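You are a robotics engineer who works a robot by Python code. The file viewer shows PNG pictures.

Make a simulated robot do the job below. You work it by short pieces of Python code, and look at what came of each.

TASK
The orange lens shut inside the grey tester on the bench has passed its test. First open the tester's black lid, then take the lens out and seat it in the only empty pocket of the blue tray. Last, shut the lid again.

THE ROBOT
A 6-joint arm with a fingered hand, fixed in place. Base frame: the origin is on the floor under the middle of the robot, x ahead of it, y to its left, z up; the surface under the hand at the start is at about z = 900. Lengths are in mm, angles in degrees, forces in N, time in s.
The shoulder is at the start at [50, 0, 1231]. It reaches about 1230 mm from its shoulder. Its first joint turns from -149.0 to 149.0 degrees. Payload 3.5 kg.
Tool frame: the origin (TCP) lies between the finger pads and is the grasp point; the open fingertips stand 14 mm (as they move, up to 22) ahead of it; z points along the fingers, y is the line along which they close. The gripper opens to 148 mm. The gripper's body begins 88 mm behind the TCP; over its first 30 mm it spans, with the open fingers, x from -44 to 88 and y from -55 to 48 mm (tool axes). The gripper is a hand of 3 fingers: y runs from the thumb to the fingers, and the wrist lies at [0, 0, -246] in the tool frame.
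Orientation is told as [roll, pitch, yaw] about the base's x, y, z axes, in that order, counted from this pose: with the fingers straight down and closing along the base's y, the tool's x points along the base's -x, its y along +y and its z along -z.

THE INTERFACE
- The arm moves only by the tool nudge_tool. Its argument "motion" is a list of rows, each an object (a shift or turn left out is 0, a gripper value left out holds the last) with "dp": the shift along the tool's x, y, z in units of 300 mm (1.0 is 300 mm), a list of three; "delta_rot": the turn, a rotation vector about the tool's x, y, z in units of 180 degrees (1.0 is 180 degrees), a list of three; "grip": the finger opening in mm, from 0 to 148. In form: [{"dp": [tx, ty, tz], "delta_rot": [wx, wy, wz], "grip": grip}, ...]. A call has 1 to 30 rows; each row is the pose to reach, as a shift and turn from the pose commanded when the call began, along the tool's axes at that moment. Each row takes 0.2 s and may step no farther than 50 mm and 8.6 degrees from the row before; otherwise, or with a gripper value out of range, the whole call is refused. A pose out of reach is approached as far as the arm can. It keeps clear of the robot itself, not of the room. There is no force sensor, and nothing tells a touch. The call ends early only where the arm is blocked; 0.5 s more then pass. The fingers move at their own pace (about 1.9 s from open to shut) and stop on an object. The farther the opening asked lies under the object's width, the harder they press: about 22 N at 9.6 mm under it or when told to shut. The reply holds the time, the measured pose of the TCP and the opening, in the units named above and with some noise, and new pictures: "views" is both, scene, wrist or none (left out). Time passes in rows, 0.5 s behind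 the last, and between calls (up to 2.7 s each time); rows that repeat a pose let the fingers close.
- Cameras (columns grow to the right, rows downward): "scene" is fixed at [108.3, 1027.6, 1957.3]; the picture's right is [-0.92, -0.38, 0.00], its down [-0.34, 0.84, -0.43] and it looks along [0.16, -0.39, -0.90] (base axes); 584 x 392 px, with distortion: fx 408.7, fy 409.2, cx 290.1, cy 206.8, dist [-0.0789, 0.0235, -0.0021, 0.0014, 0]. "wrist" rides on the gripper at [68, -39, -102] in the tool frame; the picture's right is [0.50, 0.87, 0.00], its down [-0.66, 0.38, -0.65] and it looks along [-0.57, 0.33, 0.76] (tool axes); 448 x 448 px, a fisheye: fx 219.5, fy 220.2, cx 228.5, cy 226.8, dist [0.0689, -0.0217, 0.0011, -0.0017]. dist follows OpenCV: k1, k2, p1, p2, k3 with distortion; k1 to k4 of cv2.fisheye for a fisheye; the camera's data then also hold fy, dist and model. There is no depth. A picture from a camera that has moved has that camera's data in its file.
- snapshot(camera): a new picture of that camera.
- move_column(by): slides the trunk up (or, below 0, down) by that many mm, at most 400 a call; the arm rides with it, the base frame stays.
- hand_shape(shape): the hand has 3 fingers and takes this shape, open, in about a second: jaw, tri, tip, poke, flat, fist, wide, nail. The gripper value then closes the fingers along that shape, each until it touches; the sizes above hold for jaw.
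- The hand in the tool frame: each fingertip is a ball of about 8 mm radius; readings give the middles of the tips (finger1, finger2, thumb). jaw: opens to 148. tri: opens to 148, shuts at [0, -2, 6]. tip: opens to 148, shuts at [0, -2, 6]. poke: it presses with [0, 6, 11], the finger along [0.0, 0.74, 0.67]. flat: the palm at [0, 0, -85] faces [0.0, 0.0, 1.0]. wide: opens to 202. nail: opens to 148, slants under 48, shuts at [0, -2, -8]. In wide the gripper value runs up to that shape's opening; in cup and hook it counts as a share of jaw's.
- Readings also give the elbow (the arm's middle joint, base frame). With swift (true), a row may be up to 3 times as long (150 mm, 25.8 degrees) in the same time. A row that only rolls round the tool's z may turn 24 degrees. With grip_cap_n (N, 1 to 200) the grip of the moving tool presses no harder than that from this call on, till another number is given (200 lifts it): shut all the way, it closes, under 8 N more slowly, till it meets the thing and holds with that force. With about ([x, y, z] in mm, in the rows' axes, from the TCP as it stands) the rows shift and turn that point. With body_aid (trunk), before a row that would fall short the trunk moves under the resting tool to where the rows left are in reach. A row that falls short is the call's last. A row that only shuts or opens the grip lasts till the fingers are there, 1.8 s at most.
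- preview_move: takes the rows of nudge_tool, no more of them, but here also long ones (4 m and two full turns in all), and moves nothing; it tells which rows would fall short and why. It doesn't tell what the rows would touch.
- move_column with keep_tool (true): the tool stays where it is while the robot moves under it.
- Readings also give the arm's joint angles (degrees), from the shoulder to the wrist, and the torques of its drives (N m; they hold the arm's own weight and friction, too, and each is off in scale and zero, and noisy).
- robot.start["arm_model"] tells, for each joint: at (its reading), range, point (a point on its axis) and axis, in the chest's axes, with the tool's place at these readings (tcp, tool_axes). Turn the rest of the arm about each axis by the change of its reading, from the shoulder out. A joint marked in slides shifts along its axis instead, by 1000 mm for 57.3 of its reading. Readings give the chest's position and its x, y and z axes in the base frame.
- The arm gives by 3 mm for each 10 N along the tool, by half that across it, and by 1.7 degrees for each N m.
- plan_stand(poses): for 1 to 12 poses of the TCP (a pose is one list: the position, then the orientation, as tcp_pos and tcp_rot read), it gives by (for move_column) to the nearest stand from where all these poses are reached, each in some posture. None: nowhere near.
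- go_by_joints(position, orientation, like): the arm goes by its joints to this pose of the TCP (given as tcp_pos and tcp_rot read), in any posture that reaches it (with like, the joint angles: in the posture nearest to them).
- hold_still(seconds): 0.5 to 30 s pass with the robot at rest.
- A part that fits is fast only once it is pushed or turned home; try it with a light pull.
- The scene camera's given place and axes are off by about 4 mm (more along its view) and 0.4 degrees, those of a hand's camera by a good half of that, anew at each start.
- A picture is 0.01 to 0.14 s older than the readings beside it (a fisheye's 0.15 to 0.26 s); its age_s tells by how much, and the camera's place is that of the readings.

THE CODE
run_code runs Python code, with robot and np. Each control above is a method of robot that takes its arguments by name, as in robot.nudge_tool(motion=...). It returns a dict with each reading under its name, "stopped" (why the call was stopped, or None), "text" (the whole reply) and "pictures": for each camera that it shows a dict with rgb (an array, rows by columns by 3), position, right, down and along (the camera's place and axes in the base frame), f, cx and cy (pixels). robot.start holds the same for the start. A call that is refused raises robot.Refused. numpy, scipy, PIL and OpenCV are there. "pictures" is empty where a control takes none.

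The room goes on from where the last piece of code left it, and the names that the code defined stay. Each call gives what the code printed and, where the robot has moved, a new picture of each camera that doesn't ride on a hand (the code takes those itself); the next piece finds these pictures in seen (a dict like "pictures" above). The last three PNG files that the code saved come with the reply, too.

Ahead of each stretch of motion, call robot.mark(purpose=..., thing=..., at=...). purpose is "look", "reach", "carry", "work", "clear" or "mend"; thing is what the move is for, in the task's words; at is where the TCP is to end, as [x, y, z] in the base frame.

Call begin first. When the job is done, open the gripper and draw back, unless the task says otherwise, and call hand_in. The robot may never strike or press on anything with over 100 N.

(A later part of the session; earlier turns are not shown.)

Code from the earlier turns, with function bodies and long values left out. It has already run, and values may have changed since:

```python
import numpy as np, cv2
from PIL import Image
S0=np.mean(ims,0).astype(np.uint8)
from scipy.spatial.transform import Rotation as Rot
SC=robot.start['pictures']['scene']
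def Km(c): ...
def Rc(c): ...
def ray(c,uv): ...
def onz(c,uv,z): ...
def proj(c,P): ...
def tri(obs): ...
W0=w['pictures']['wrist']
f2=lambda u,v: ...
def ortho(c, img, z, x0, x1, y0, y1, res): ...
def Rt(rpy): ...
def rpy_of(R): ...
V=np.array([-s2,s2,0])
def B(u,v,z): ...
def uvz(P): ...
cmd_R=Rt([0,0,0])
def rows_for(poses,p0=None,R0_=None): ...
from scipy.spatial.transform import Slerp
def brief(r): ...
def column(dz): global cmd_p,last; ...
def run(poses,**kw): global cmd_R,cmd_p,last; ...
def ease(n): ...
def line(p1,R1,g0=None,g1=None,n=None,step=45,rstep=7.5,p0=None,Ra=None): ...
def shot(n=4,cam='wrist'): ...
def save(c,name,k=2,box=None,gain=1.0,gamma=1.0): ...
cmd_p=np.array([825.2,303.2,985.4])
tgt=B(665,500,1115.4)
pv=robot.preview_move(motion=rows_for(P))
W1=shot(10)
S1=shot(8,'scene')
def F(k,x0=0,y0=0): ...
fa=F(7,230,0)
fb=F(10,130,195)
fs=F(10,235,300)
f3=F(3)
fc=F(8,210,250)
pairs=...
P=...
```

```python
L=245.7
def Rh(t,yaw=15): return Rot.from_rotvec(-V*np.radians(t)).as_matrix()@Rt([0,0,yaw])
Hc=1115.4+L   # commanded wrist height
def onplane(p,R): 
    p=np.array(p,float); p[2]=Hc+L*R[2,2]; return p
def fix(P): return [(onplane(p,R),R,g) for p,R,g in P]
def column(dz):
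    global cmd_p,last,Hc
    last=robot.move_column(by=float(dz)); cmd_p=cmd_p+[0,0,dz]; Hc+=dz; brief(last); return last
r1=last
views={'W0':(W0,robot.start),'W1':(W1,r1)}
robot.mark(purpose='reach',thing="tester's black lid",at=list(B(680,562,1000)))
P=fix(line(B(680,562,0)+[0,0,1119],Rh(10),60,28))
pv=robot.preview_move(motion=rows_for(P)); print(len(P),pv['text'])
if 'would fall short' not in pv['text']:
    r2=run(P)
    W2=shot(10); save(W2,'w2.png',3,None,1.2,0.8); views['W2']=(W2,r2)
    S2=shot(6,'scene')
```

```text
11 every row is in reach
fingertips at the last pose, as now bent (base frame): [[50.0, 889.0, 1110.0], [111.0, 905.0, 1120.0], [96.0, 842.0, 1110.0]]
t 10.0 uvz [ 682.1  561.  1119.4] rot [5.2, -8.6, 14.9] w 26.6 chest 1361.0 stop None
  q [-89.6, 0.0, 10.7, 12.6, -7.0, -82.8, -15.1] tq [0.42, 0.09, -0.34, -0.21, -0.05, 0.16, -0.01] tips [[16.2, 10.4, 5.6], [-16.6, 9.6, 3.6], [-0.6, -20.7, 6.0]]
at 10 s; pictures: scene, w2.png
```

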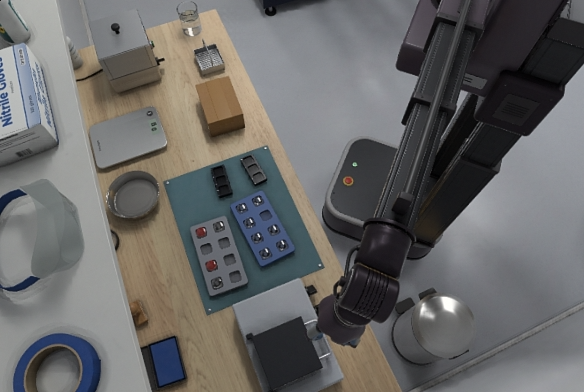

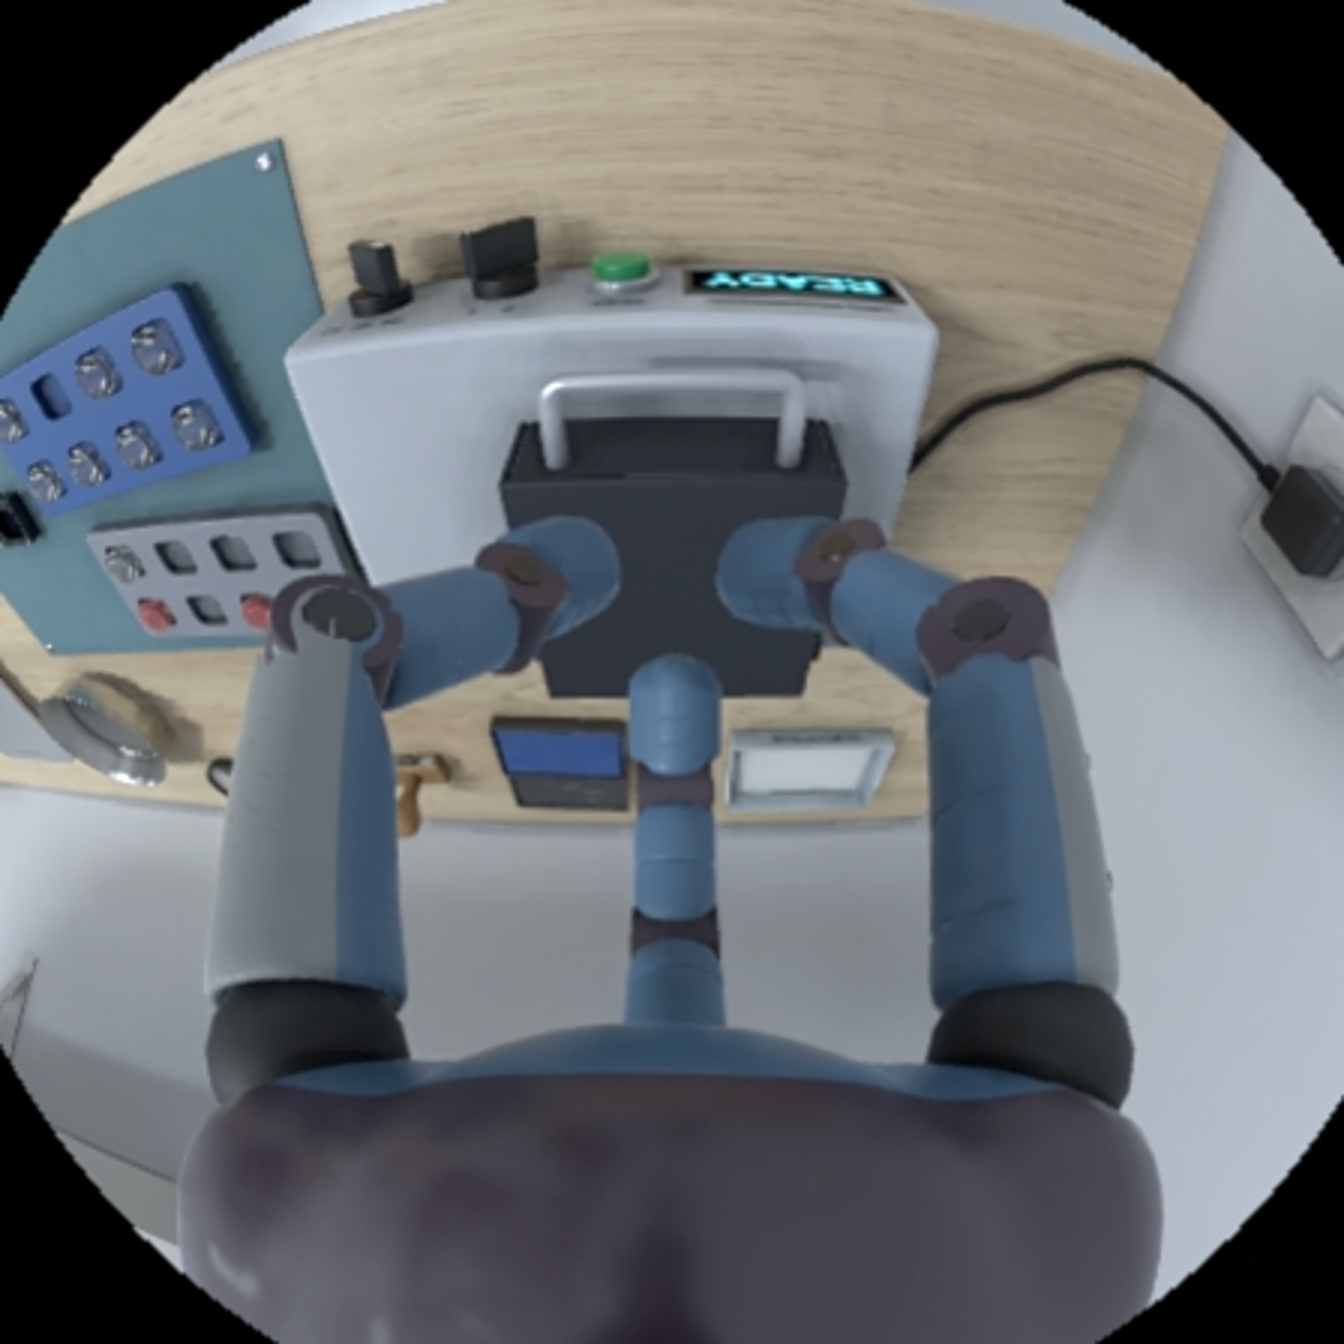

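```python
save(W2,'a.png',9,(150,100,320,245),1.3,0.65)
save(W2,'b.png',8,(0,35,150,230),1.2,0.8)
save(S0,'c.png',8,(155,135,335,320),1.3,0.8)
```

```text
at 10 s; pictures: a.png, b.png, c.png
```

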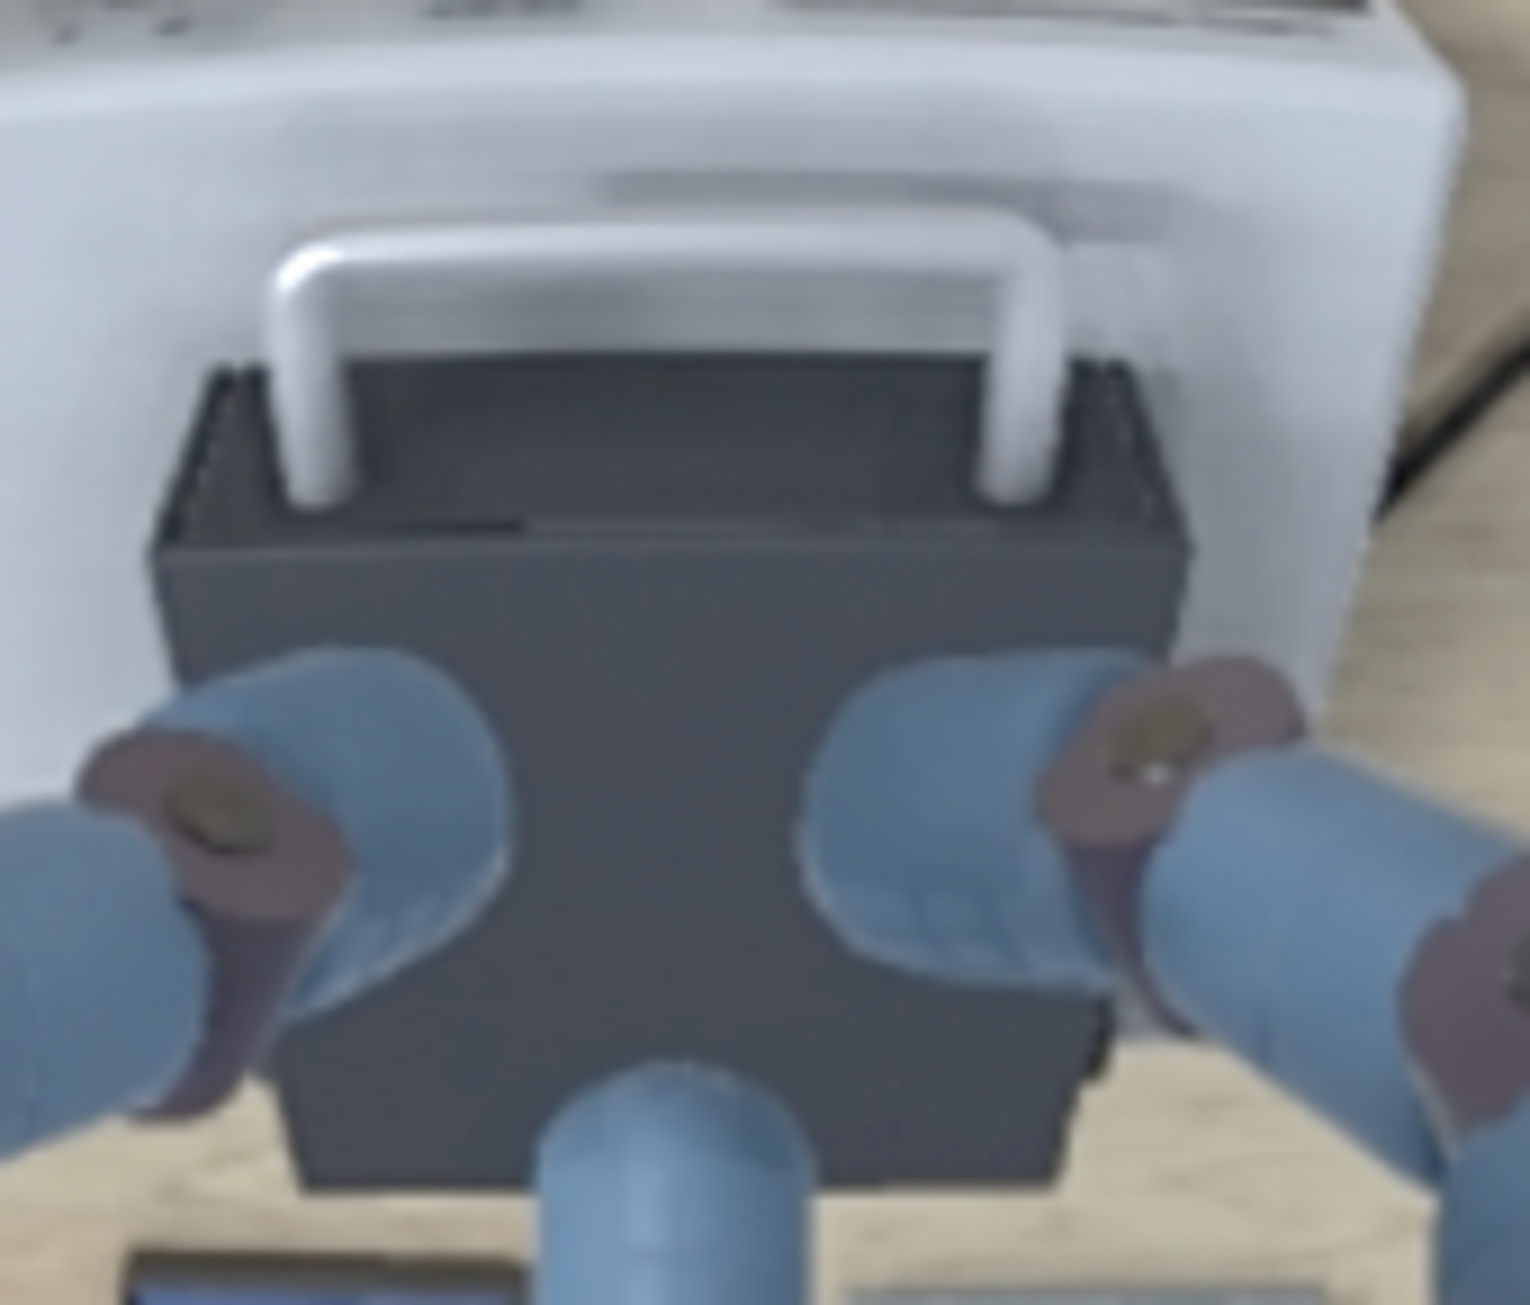

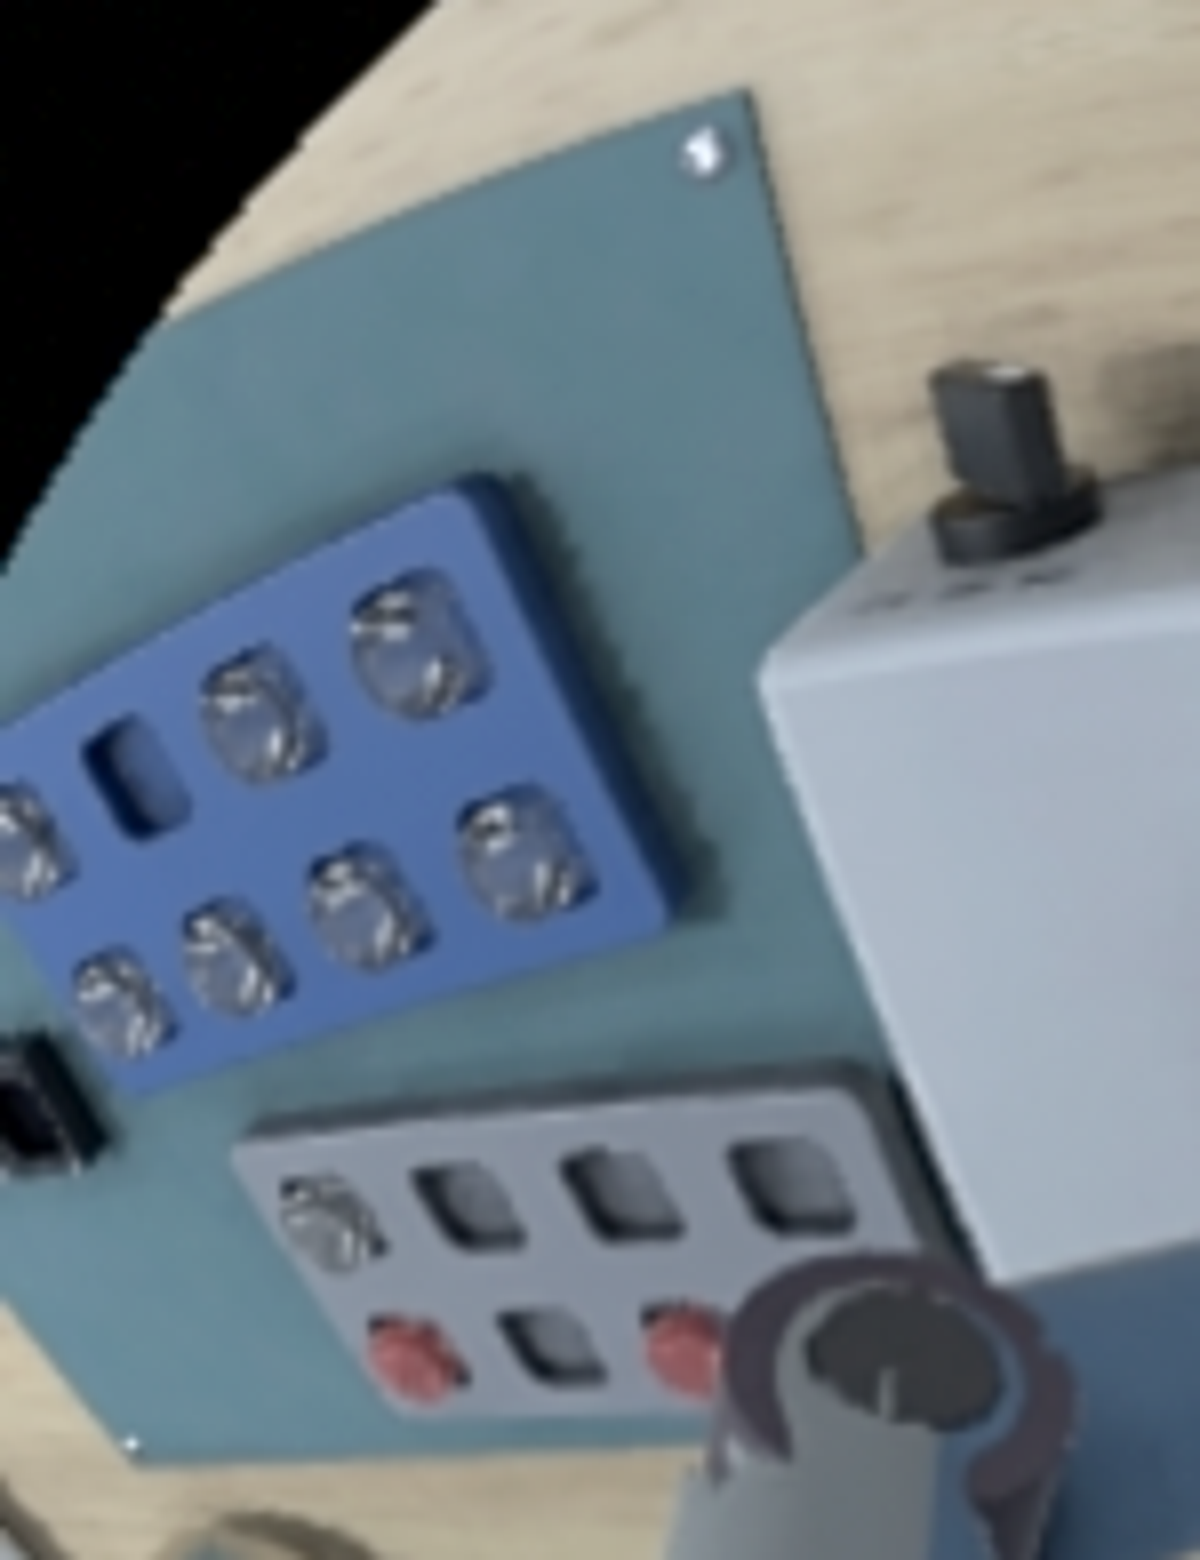

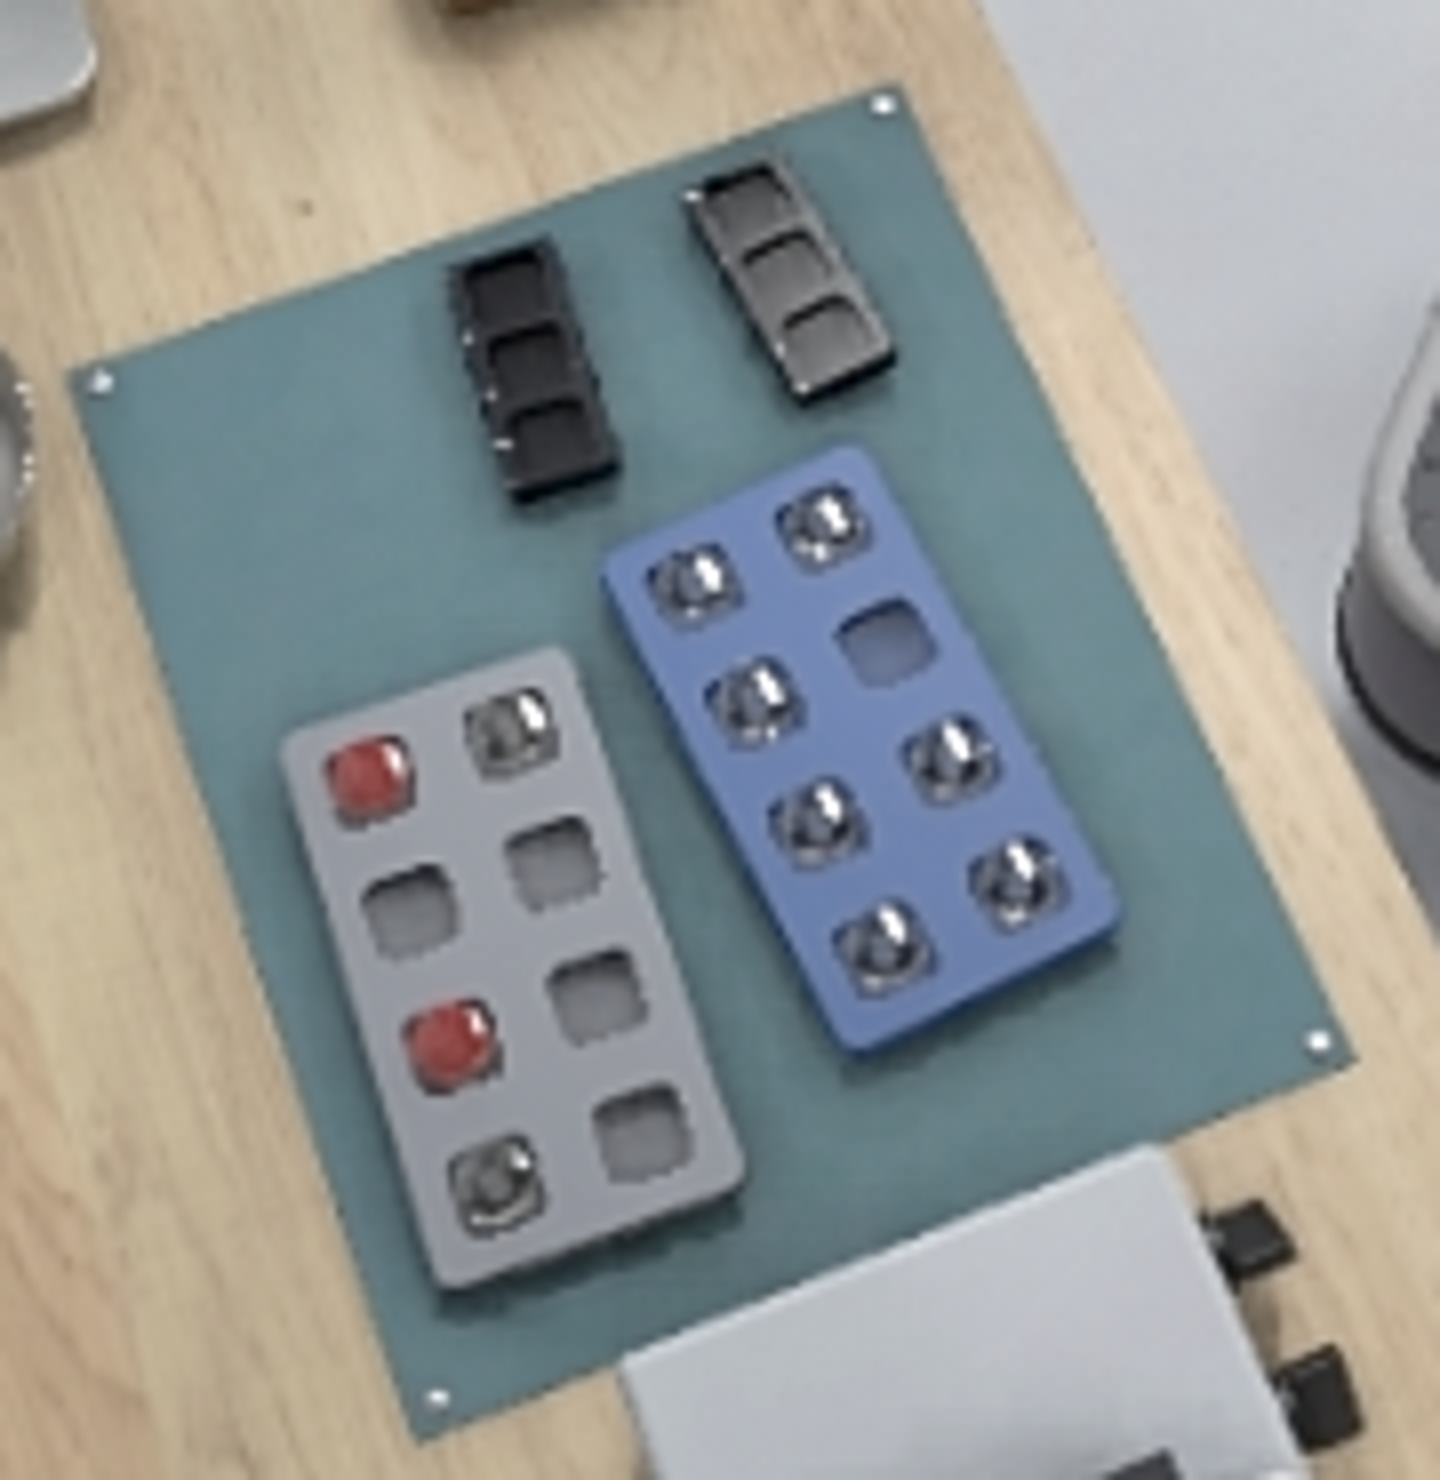

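```python
from scipy.optimize import least_squares
ga=F(9,150,100);gb=F(8,0,35);gs=F(8,155,135)
OBS={
 'ltFL':{'S':fs(878,677),'W1':fa(793,472),'W2':ga(1192,550)},
 'ltFR':{'S':fs(659,160),'W2':ga(148,558)},
 'ltBL':{'S':fs(370,897),'W1':fa(1260,1002),'W2':ga(1056,1188)},
 'ltBR':{'S':fs(175,368),'W2':ga(300,1192)},
 'lbFL':{'W1':fa(655,460),'W2':ga(1125,362)},
 'lbFR':{'W1':fa(224,1060),'W2':ga(213,370)},
 'rootL':{'W1':fa(668,575),'W2':ga(1015,478)},
 'rootR':{'W1':fa(322,1035),'W2':ga(320,480)},
 'hL':{'W1':fa(492,450),'W2':ga(1018,250)},
 'hR':{'W1':fa(172,925),'W2':ga(312,272)},
 'matFL':{'S':gs(1362,1062),'W1':f3(454,471),'W2':gb(748,88)},
 'matBL':{'S':gs(417,1447),'W1':f3(921,703)},
 'matBR':{'S':gs(66,372),'W2':gb(135,1468)},
 'studFL':{'S':gs(1319,1042),'W2':gb(706,154)},
 'studBR':{'S':gs(101,383),'W2':gb(131,1444)},
 'empty':{'S':gs(885,641),'W1':fb(320,609),'W2':gb(136,777)},
 'g1':{'S':gs(641,1131),'W1':f3(750,720),'W2':gb(792,1186)},
 'g2':{'S':gs(596,995),'W2':gb(622,1196)},
 'g3':{'S':gs(552,862),'W2':gb(468,1206)},
 'g4':{'S':gs(410,909),'W2':gb(552,1346)},
 'estop':{'S':f3(1045,542),'W1':f3(258,468)},
 'led':{'S':f3(1064,493),'W1':f3(221,487)},
 'scaleT':{'S':f3(450,340),'W0':f2(667,450)},
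 'sonic':{'S':f3(483,241),'W0':f2(388,384)},
}
CAM={'S':SC,'W0':W0,'W1':W1,'W2':W2}
TIPOBS=[('W2',2,26.8,[ga(*p) for p in [(515,810),(495,720),(450,668),(500,885)]]),
        ('W2',0,26.8,[ga(*p) for p in [(798,830),(815,745),(870,678),(815,905),(870,955)]]),
        ('W2',1,26.8,[ga(*p) for p in [(680,1062),(600,1085),(760,1085),(545,1145),(810,1150)]])]
# nominal mount from start
Rtool0=Rt([0,0,0]); mR=Rtool0.T@Rc(W0); 
def toolpose(r): return np.array(r['tcp_pos']),Rt(r['tcp_rot'])
for k,(c,r) in views.items():
    p,R=toolpose(r); print(k,R.T@(c['position']-p),np.degrees(Rot.from_matrix(mR.T@R.T@Rc(c)).as_rotvec()).round(2))
mp=np.array([68,-39,-102.])
def adj(c,dp,dr):
    c=dict(c);R=Rc(c); c['position']=np.array(c['position'])+R@dp; R=R@Rot.from_rotvec(np.radians(dr)).as_matrix()
    c['right'],c['down'],c['along']=R.T; return c
Ctool=dict(W0);Ctool['position']=mp;Ctool['right'],Ctool['down'],Ctool['along']=mR.T
tipdir=np.array([[.866,.5,0],[-.866,.5,0],[0,-1,0]])
def BA(verbose=True):
    global CC,PT,XM
    names=list(OBS); wv=[k for k in CAM if k!='S']
    x0=np.r_[np.zeros(12+6*len(wv)),8.0,np.concatenate([tri([(CAM[k],uv) for k,uv in OBS[n].items()])[0] for n in names])]
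    def cams(x):
        C={'S':adj(SC,x[0:3],x[3:6])}
        for i,k in enumerate(wv): C[k]=adj(CAM[k],x[6:9]+x[12+6*i:15+6*i],x[9:12]+x[15+6*i:18+6*i])
        return C
    o=12+6*len(wv)
    def res(x):
        C=cams(x);P=x[o+1:].reshape(-1,3);r=[x[0:3]/[3,3,6],x[3:6]/.3,x[6:9]/2,x[9:12]/.25,[(x[o]-8)/.5]]
        for i in range(len(wv)): r+=[x[12+6*i:15+6*i]/1.0,x[15+6*i:18+6*i]/.15]
        for n,p in zip(names,P):
            for k,uv in OBS[n].items(): r.append((proj(C[k],p)-uv)/.4)
        ct=adj(Ctool,x[6:9],x[9:12])
        for k,i,wd,pts in TIPOBS:
            cen=tipdir[i]*(wd/2+8)+[0,0,6]; d=ray(ct,np.array(pts)); r.append((np.linalg.norm(np.cross(d,cen-ct['position']),axis=1)-x[o])/.7)
        C0=C['S']
        for i,uv in enumerate([f3(537,254),f3(416,215),f3(537,155)]):
            r.append((proj(C0,np.array([826,303,985.4])+Rtool0@(tipdir[i]*82+[0,0,6]))-uv)/.7)
        return np.concatenate(r)
    s=least_squares(res,x0,loss='soft_l1',f_scale=2);x=s.x
    CC=cams(x);PT=dict(zip(names,x[o+1:].reshape(-1,3)));XM=x[6:12]
    cov=np.linalg.inv(s.jac.T@s.jac);sd=np.sqrt(np.diag(cov))
    print('cost',s.cost,'scene',x[:6].round(2).tolist(),'mount',x[6:12].round(2).tolist(),'rtip',x[o]);print(x[12:o].reshape(-1,6).round(2).tolist())
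    if verbose:
        for j,n in enumerate(names): print(n,uvz(PT[n]),'sd',sd[o+1+3*j:o+4+3*j],{k:(proj(CC[k],PT[n])-uv).round(1).tolist() for k,uv in OBS[n].items()})
    print(s.fun[-6-sum(len(t[3]) for t in TIPOBS):])
BA()
```

```text
W0 [  66.3  -39.1 -100.6] [-0. -0.  0.]
W1 [  67.8  -38.2 -101.9] [-0.  0.  0.]
W2 [  69.3  -39.3 -100.3] [-0.  -0.1 -0. ]
cost 24.43125611850281 scene [-0.95, 0.24, 8.21, -0.03, 0.29, 0.18] mount [2.43, 1.39, 2.31, -0.04, 0.13, 0.14] rtip 9.819857423124901
[[0.12, -0.38, -0.05, 0.03, 0.01, -0.01], [-0.38, 0.89, 1.09, -0.13, 0.19, -0.09], [1.95, -0.16, -0.67, 0.08, -0.08, 0.15]]
ltFL [ 714.2  622.2 1014.2] sd [1.4 1.5 2.4] {'S': [-0.1, -0.1], 'W1': [-0.0, -0.0], 'W2': [0.1, 0.0]}
ltFR [ 713.3  502.5 1015.9] sd [1.6 1.1 2.4] {'S': [0.0, 0.1], 'W2': [-0.1, -0.0]}
ltBL [ 831.7  621.5 1015.3] sd [1.6 1.7 2.2] {'S': [0.1, 0.2], 'W1': [-0.2, 0.1], 'W2': [0.1, 0.1]}
ltBR [ 830.5  502.7 1016.3] sd [1.7 1.3 2.3] {'S': [-0.0, -0.0], 'W2': [0.0, -0.0]}
lbFL [712.8 620.9 972. ] sd [1.5 2.3 4.4] {'W1': [0.1, -0.1], 'W2': [-0.2, -0.0]}
lbFR [714.2 501.7 970.2] sd [2.4 1.2 4.6] {'W1': [-0.1, 0.1], 'W2': [0.1, -0.0]}
rootL [715.8 603.6 997.1] sd [1.5 2.  3.8] {'W1': [0.1, -0.1], 'W2': [-0.1, -0.0]}
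rootR [715.4 519.9 997.3] sd [2.1 1.2 3.8] {'W1': [-0.1, 0.1], 'W2': [0.1, -0.0]}
hL [686.2 601.7 995.8] sd [1.4 1.7 3.8] {'W1': [-0.2, 0.3], 'W2': [0.4, 0.0]}
hR [ 686.3  522.8 1000.2] sd [1.8 1.1 3.6] {'W1': [0.0, -0.0], 'W2': [-0.0, 0.0]}
matFL [592.1 392.9 900.4] sd [1.7 1.8 4.5] {'S': [-0.1, -0.0], 'W1': [-0.2, -0.2], 'W2': [-0.0, 0.1]}
matBL [922.3 389.4 895.2] sd [2.2 1.5 3.3] {'S': [-0.0, -0.7], 'W1': [0.4, -0.3]}
matBR [921.5 -29.7 898.3] sd [3.4 2.1 4.6] {'S': [-0.1, 0.2], 'W2': [-0.2, -0.1]}
studFL [601.3 380.3 897. ] sd [1.8 1.7 4.4] {'S': [0.0, -0.1], 'W2': [0.0, 0.0]}
studBR [910.4 -21.1 897.4] sd [3.3 2.1 4.6] {'S': [-0.0, 0.0], 'W2': [-0.0, -0.0]}
empty [682.7 193.  909.7] sd [2.  1.8 3.6] {'S': [0.0, 0.0], 'W1': [0.2, -0.1], 'W2': [-0.2, -0.0]}
g1 [820.8 324.8 907.4] sd [2.1 1.1 3.2] {'S': [0.0, 0.1], 'W1': [0.1, 0.4], 'W2': [0.1, -0.3]}
g2 [818.9 275.5 909. ] sd [2.2 1.2 3.4] {'S': [-0.0, 0.0], 'W2': [-0.0, -0.0]}
g3 [816.8 225.2 909.5] sd [2.2 1.3 3.5] {'S': [0.0, -0.1], 'W2': [0.0, 0.0]}
g4 [867.1 223.1 909.2] sd [2.4 1.3 3.6] {'S': [-0.1, 0.2], 'W2': [-0.1, -0.0]}
estop [ 183.3 -102.6  262.3] sd [ 3.1 15.2 24.2] {'S': [0.1, -0.0], 'W1': [0.1, 0.1]}
led [ 116.  -170.5  263.5] sd [ 3.1 16.1 23.4] {'S': [0.1, -0.0], 'W1': [0.1, 0.0]}
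scaleT [ 894.1 -275.2  916.2] sd [1.4 1.5 1.8] {'S': [-0.1, -0.1], 'W0': [0.0, -0.0]}
sonic [ 826.8 -409.2  901.7] sd [2.2 1.2 3. ] {'S': [-0.1, -0.0], 'W0': [0.0, -0.0]}
[-0.8  0.3  1.2 -0.6  0.1 -0.1  0.3  1.   0.8 -0.4 -0.9  0.7 -0.3  1.5  0.2 -0.   2.3  0.7 -0.5 -0.3]
at 10 s; pictures: none, as the robot has not moved
```

```python
r3=column(-72)
W3=shot(10); views['W3']=(W3,r3); CAM['W3']=W3
save(W3,'a.png',8,(130,105,330,265),1.3,0.65); save(W3,'b.png',3,None,1.2,0.8)
```

```text
t 11.3 uvz [ 680.8  562.  1046.2] rot [5.2, -8.6, 14.8] w 27.7 chest 1288.9 stop None
  q [-89.7, 0.0, 10.7, 12.7, -7.0, -82.8, -15.0] tq [-0.41, 0.11, -0.44, -0.39, -0.21, 0.21, 0.05] tips [[19.5, 10.9, 5.9], [-19.4, 11.6, 5.7], [0.1, -22.1, 5.9]]
at 11 s; pictures: scene, a.png, b.png
```

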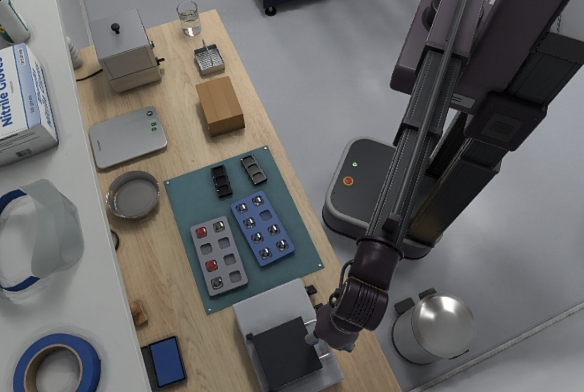

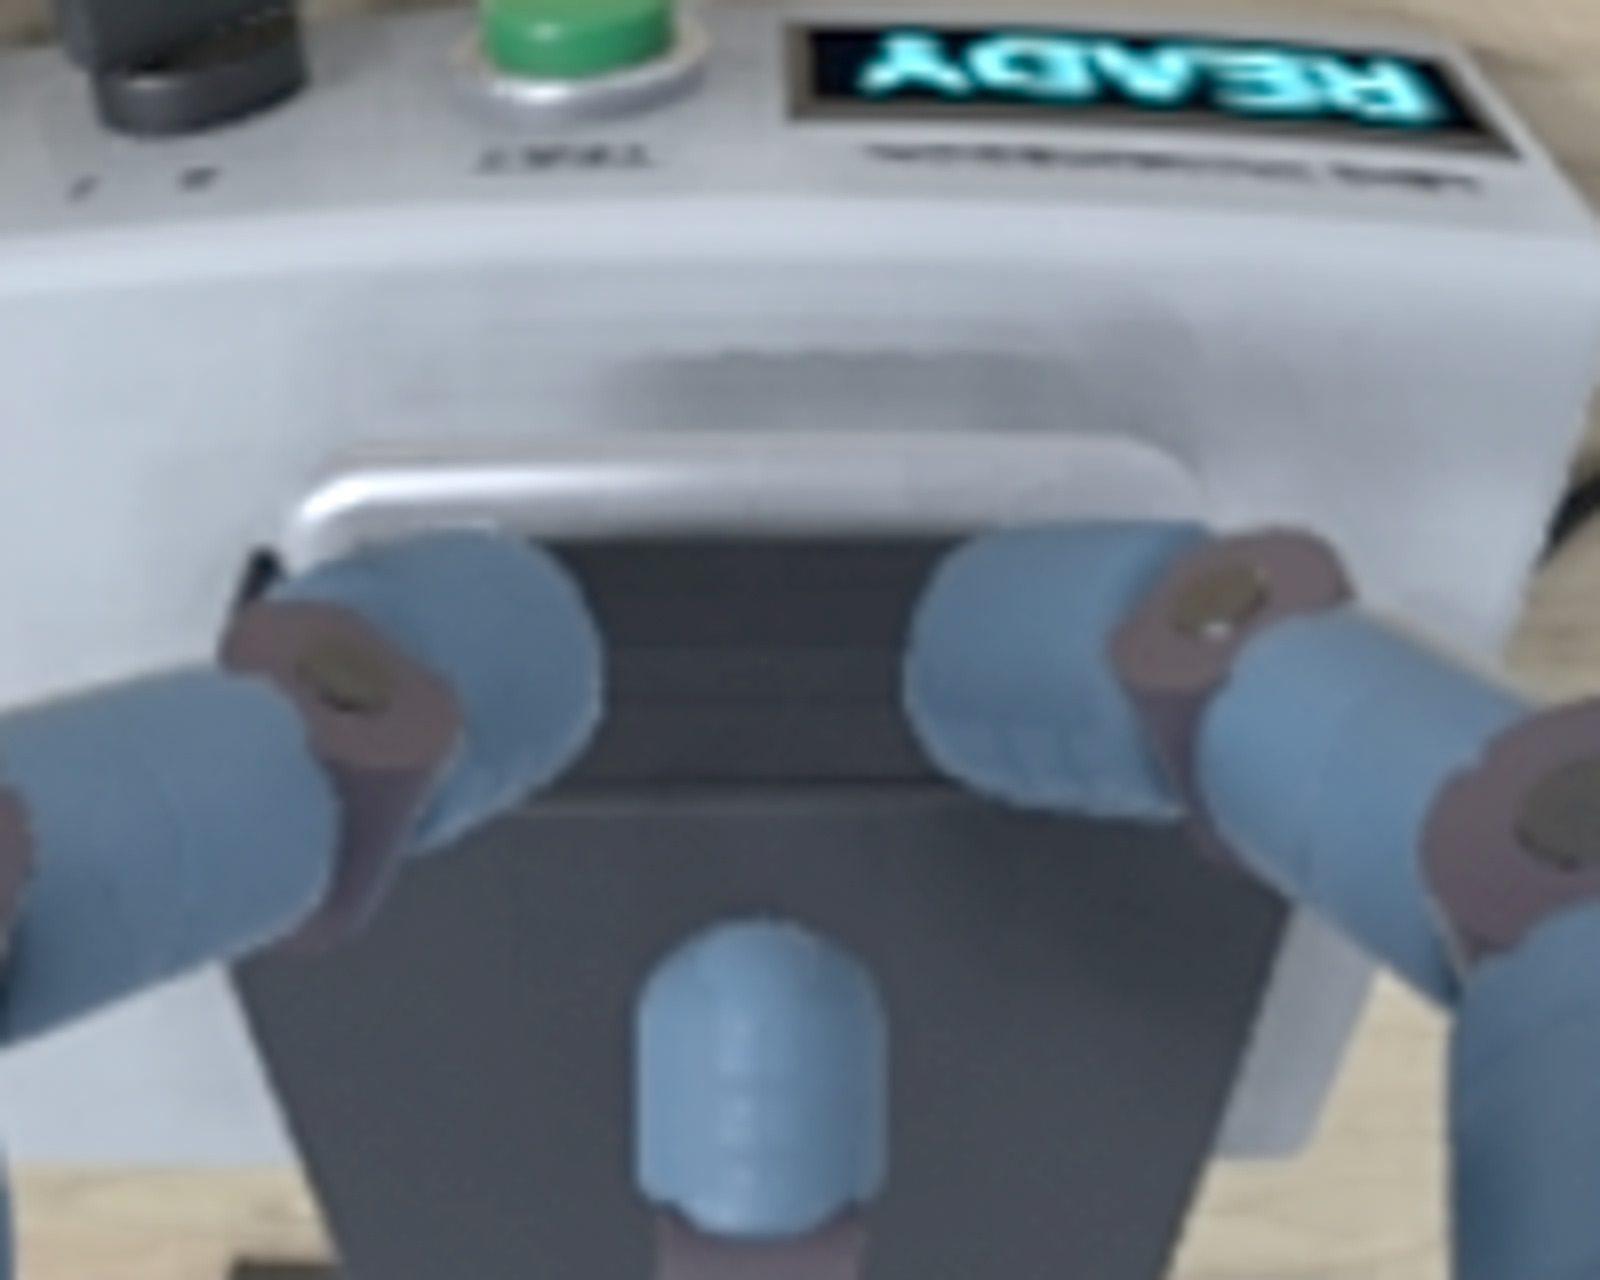

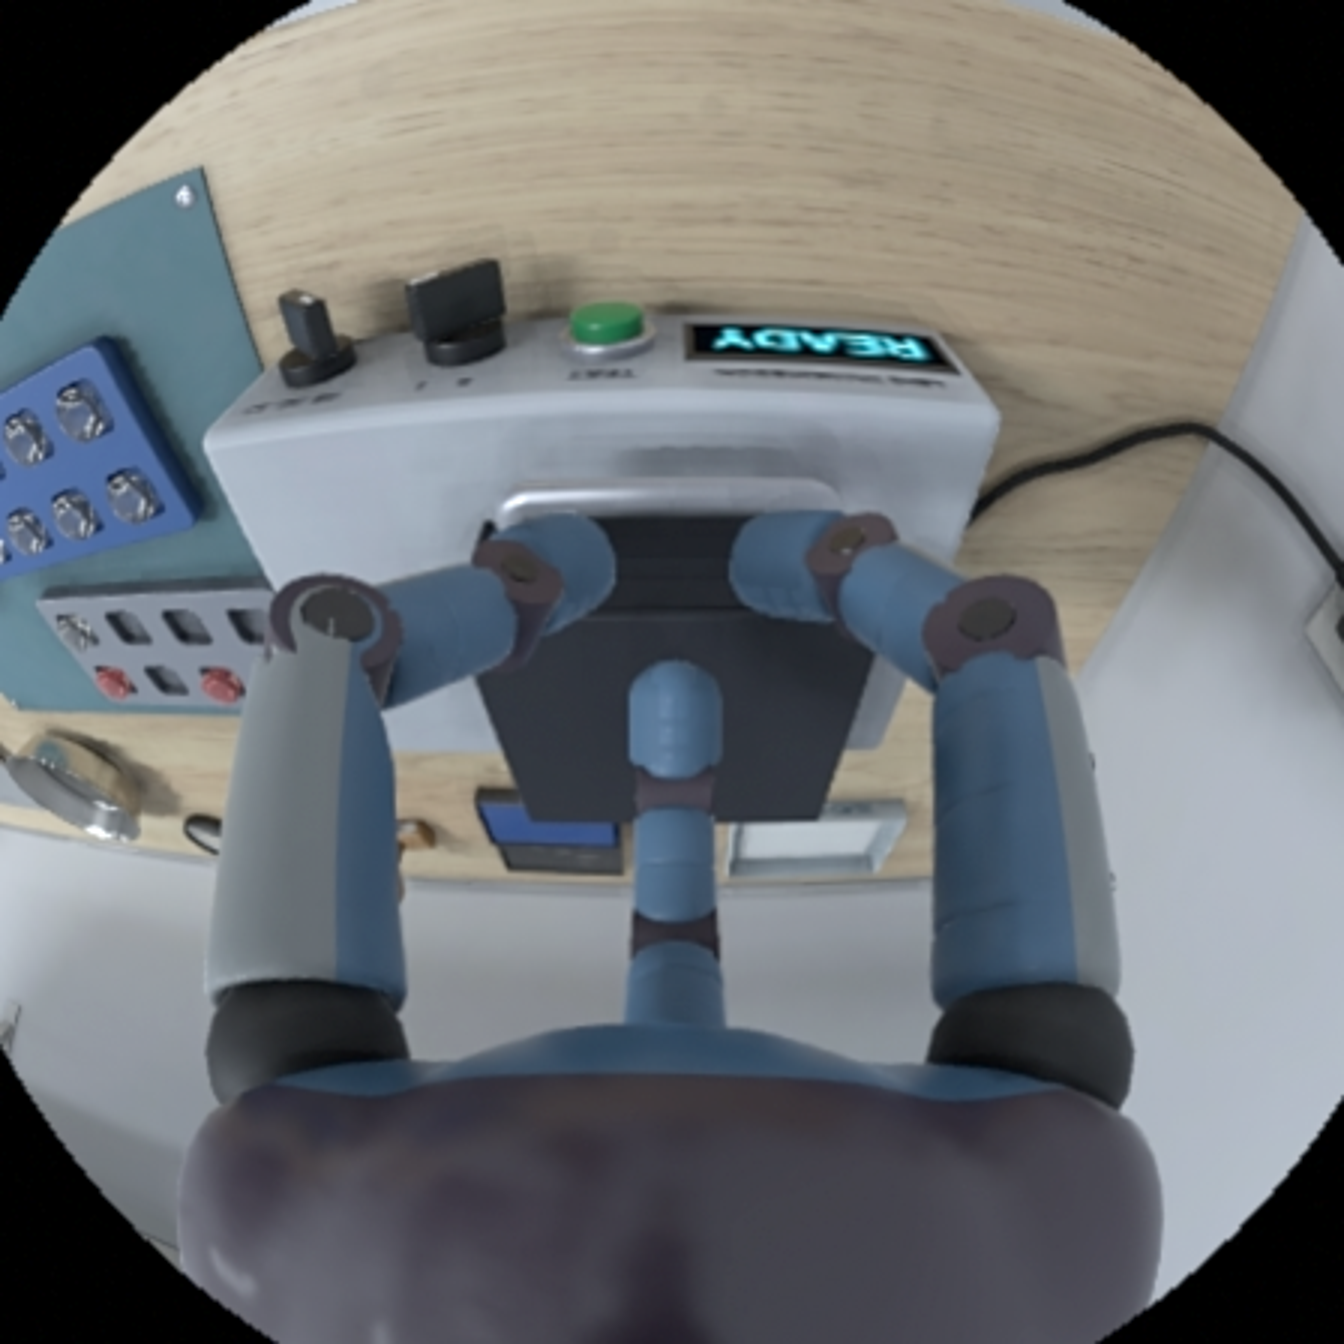

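```python
def montage(items,name,k=12,h=14,cols=6,gain=1.3,gamma=.7):
    tiles=[]
    for lab,c,uv in items:
        M=np.array([[k,0,(h-uv[0])*k],[0,k,(h-uv[1])*k]],float)
        t=cv2.warpAffine(c['rgb'],M,(2*h*k,2*h*k),flags=cv2.INTER_CUBIC)
        t=(np.clip(t/255.*gain,0,1)**gamma*255).astype(np.uint8).copy()
        cv2.drawMarker(t,(h*k,h*k),(255,0,0),cv2.MARKER_CROSS,14,1); cv2.putText(t,lab,(4,16),0,.55,(255,255,0),2); cv2.rectangle(t,(0,0),(2*h*k-1,2*h*k-1),(0,0,0),1)
        tiles.append(t)
    while len(tiles)%cols: tiles.append(np.zeros_like(tiles[0]))
    Image.fromarray(np.vstack([np.hstack(tiles[i:i+cols]) for i in range(0,len(tiles),cols)])).save(name)
ha=F(8,130,105)
for n,uv in dict(ltBL=f3(818,820),ltBR=f3(531,821),matFL=f3(202,167),studFL=f3(186,196),lbFR=ha(257,548),g2=f3(187,627),g3=f3(128,628),g4=f3(166,680)).items(): OBS[n]['W3']=uv
OBS['d1']={'W2':f3(685,293),'W3':ha(788,121)}
OBS['d2']={'W2':f3(907,303),'W3':ha(1523,158)}
OBS['d3']={'W2':f3(683,269),'W3':ha(783,22)}
TIPOBS=[('W3',2,28,[ha(*p) for p in [(603,680),(585,600),(540,545),(588,738)]]),
        ('W3',0,28,[ha(*p) for p in [(903,680),(920,598),(965,540),(920,745),(965,785)]]),
        ('W3',1,28,[ha(*p) for p in [(765,918),(695,940),(830,940),(645,1000),(880,1000)]])]
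BA()
it=[(n+k,CAM[k],OBS[n][k]) for n in ('ltBL','ltBR','matFL','studFL','lbFR','g2','g3','g4','d1','d2','d3') for k in ('W2','W3')]
montage(it,'m.png',12,10)
```

```text
cost 37.33081388149209 scene [-2.09, 0.02, 9.08, -0.05, 0.26, 0.3] mount [1.97, 1.96, 3.61, -0.02, 0.15, 0.23] rtip 8.86472402894593
[[0.12, -0.4, -0.06, 0.03, 0.01, -0.01], [0.04, 0.1, 2.7, -0.09, 0.23, -0.06], [1.19, -2.05, 0.25, 0.04, -0.12, 0.17], [0.31, 2.48, -4.18, 0.03, 0.04, -0.0]]
ltFL [ 715.8  621.4 1010.9] sd [1.2 1.4 2.5] {'S': [-0.1, -0.0], 'W1': [-0.0, -0.0], 'W2': [0.0, 0.0]}
ltFR [ 714.8  501.  1012.4] sd [1.5 1.  2.5] {'S': [0.0, 0.1], 'W2': [-0.0, -0.0]}
ltBL [ 834.   620.5 1011.9] sd [1.4 1.6 2.2] {'S': [0.1, 0.3], 'W1': [-0.3, 0.0], 'W2': [0.1, 0.0], 'W3': [-0.0, 0.2]}
ltBR [ 832.4  501.  1012.7] sd [1.6 1.1 2.2] {'S': [-0.1, -0.0], 'W2': [-0.0, -0.2], 'W3': [0.0, 0.1]}
lbFL [714.5 620.2 968.4] sd [1.3 2.2 4.5] {'W1': [0.1, -0.1], 'W2': [-0.2, -0.0]}
lbFR [716.6 499.8 964.3] sd [1.7 1.  3. ] {'W1': [0.0, 0.1], 'W2': [0.1, -0.2], 'W3': [-0.0, 0.1]}
rootL [717.4 602.7 993.6] sd [1.4 1.9 3.9] {'W1': [0.1, -0.1], 'W2': [-0.1, -0.0]}
rootR [717.  518.5 993.7] sd [2.  1.1 3.9] {'W1': [-0.1, 0.1], 'W2': [0.1, -0.0]}
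hL [687.6 600.8 992.5] sd [1.2 1.6 3.8] {'W1': [-0.2, 0.3], 'W2': [0.4, 0.0]}
hR [687.6 521.5 996.7] sd [1.7 1.  3.7] {'W1': [0.0, -0.0], 'W2': [-0.0, 0.0]}
matFL [592.9 390.2 893.5] sd [1.5 1.6 4. ] {'S': [-0.3, -0.2], 'W1': [0.1, -0.3], 'W2': [0.3, 0.1], 'W3': [-0.4, -0.1]}
matBL [924.5 387.5 891.6] sd [2.2 1.3 3.3] {'S': [-0.0, -0.6], 'W1': [0.4, -0.2]}
matBR [923.  -33.7 893.9] sd [3.4 2.1 4.4] {'S': [-0.1, 0.2], 'W2': [-0.2, -0.1]}
studFL [602.1 377.8 891. ] sd [1.6 1.5 3.9] {'S': [-0.1, -0.1], 'W2': [0.3, -0.0], 'W3': [-0.2, 0.0]}
studBR [911.9 -25.  892.9] sd [3.3 2.  4.4] {'S': [-0.0, 0.0], 'W2': [-0.0, -0.0]}
empty [683.7 190.5 905.4] sd [2.  1.7 3.5] {'S': [0.0, -0.0], 'W1': [0.1, -0.1], 'W2': [-0.1, 0.0]}
g1 [822.5 322.6 903.4] sd [2.1 1.  3.2] {'S': [0.0, 0.1], 'W1': [0.0, 0.4], 'W2': [0.1, -0.3]}
g2 [820.3 273.2 905.5] sd [2.1 1.1 3.2] {'S': [0.0, -0.0], 'W2': [-0.1, 0.1], 'W3': [0.1, -0.1]}
g3 [818.2 222.8 905.9] sd [2.2 1.2 3.3] {'S': [0.1, -0.1], 'W2': [-0.0, 0.1], 'W3': [0.1, -0.1]}
g4 [868.7 220.6 905.7] sd [2.3 1.2 3.3] {'S': [-0.0, 0.2], 'W2': [-0.2, 0.1], 'W3': [0.1, -0.1]}
estop [ 180.5 -108.3  248.6] sd [ 3.1 14.9 23.8] {'S': [0.1, -0.0], 'W1': [0.1, 0.1]}
led [ 112.7 -176.3  250.1] sd [ 3.1 15.8 22.9] {'S': [0.1, -0.0], 'W1': [0.1, 0.0]}
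scaleT [ 894.7 -276.1  916.3] sd [1.4 1.5 1.9] {'S': [-0.1, -0.1], 'W0': [0.0, -0.0]}
sonic [ 827.2 -409.4  902.2] sd [2.2 1.1 3. ] {'S': [-0.1, -0.0], 'W0': [0.0, -0.0]}
d1 [672.8 565.4 942.5] sd [2.2 2.2 7.4] {'W2': [-0.2, 0.0], 'W3': [0.2, -0.0]}
d2 [672.6 653.6 941.9] sd [1.3 3.4 6.1] {'W2': [-0.1, 0.1], 'W3': [0.1, -0.0]}
d3 [671.  564.8 914.5] sd [2.5 2.5 9.8] {'W2': [-0.1, 0.0], 'W3': [0.1, -0.0]}
[-0.5 -0.   1.4 -0.1 -0.6 -0.1  1.5  0.2  0.4 -0.9 -0.9 -0.2  0.7  1.8  0.5  0.1  2.5  0.9 -0.3 -0.2]
at 11 s; pictures: m.png
```

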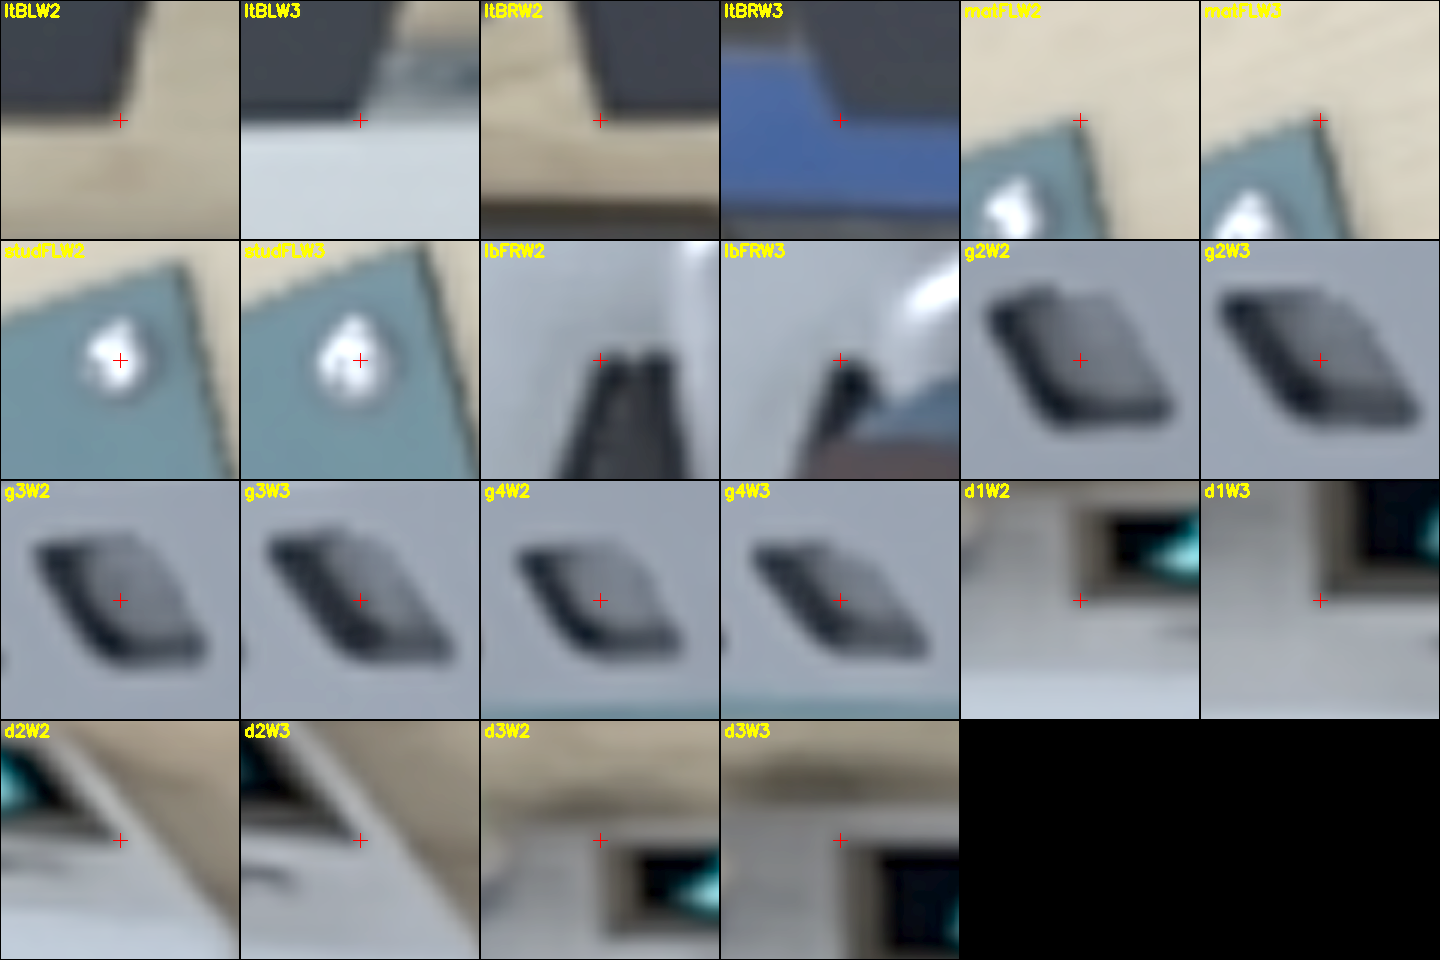

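```python
rr=robot.snapshot(camera='wrist'); print(rr['text'], {k:v for k,v in rr['pictures']['wrist'].items() if k!='rgb'})
W3b=shot(10)
for k,c in dict(W2=W2,W3=W3,W3b=W3b).items(): print(k,uvz(c['position']),c['along'].round(4).tolist(),c['age_s'])
def shift(a,b,box):
    g=lambda c:cv2.cvtColor(c['rgb'],cv2.COLOR_RGB2GRAY)[box[1]:box[3],box[0]:box[2]].astype(np.float32)
    return cv2.findTransformECC(g(a),g(b),np.eye(2,3,dtype=np.float32),cv2.MOTION_TRANSLATION)[1][:,2].round(2).tolist()
print(shift(W3,W3b,(80,80,320,150)),shift(W3,W3b,(205,215,245,260)))
print(np.abs(W3['rgb'].astype(float)-W3b['rgb']).mean())
```

```text
taken {'position': array([  17.6,  812. , 1132.6]), 'right': array([-0.7,  0.7,  0. ]), 'down': array([0.4, 0.4, 0.8]), 'along': array([ 0.5,  0.6, -0.6]), 'f': 219.5, 'cx': 228.5, 'cy': 226.8, 'fy': 220.2, 'dist': array([ 0.1, -0. ,  0. , -0. ]), 'model': 'fisheye', 'age_s': 0.244}
W2 [ 586.2  560.9 1204.3] [0.5452, 0.5524, -0.6305] 0.239
W3 [ 586.6  561.7 1132.6] [0.5459, 0.5508, -0.6313] 0.244
W3b [ 586.6  561.7 1132.6] [0.5459, 0.5508, -0.6313] 0.244
[0.0, 0.0] [0.009999999776482582, 0.009999999776482582]
0.3509679262329932
at 11 s; pictures: none, as the robot has not moved
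```

```python
r4=robot.hold_still(seconds=0.5); brief(r4)
W4=shot(10); print(uvz(W4['position']),W4['along'].round(4).tolist(),W4['age_s'])
print(shift(W3,W4,(80,80,320,150)),shift(W3,W4,(205,215,245,260)))
```

```text
t 11.8 uvz [ 680.7  561.9 1046.7] rot [5.2, -8.6, 14.8] w 27.7 chest 1289.2 stop None
  q [-89.7, 0.0, 10.7, 12.7, -7.0, -82.8, -15.0] tq [-0.06, 0.11, 0.23, 0.08, -0.09, 0.08, 0.01] tips [[19.5, 10.9, 5.9], [-19.4, 11.6, 5.7], [0.1, -22.1, 5.9]]
[ 586.4  561.7 1133. ] [0.5458, 0.5509, -0.6312] 0.256
[-0.9700000286102295, 2.430000066757202] [-0.0, 0.0]
at 12 s; pictures: scene
```

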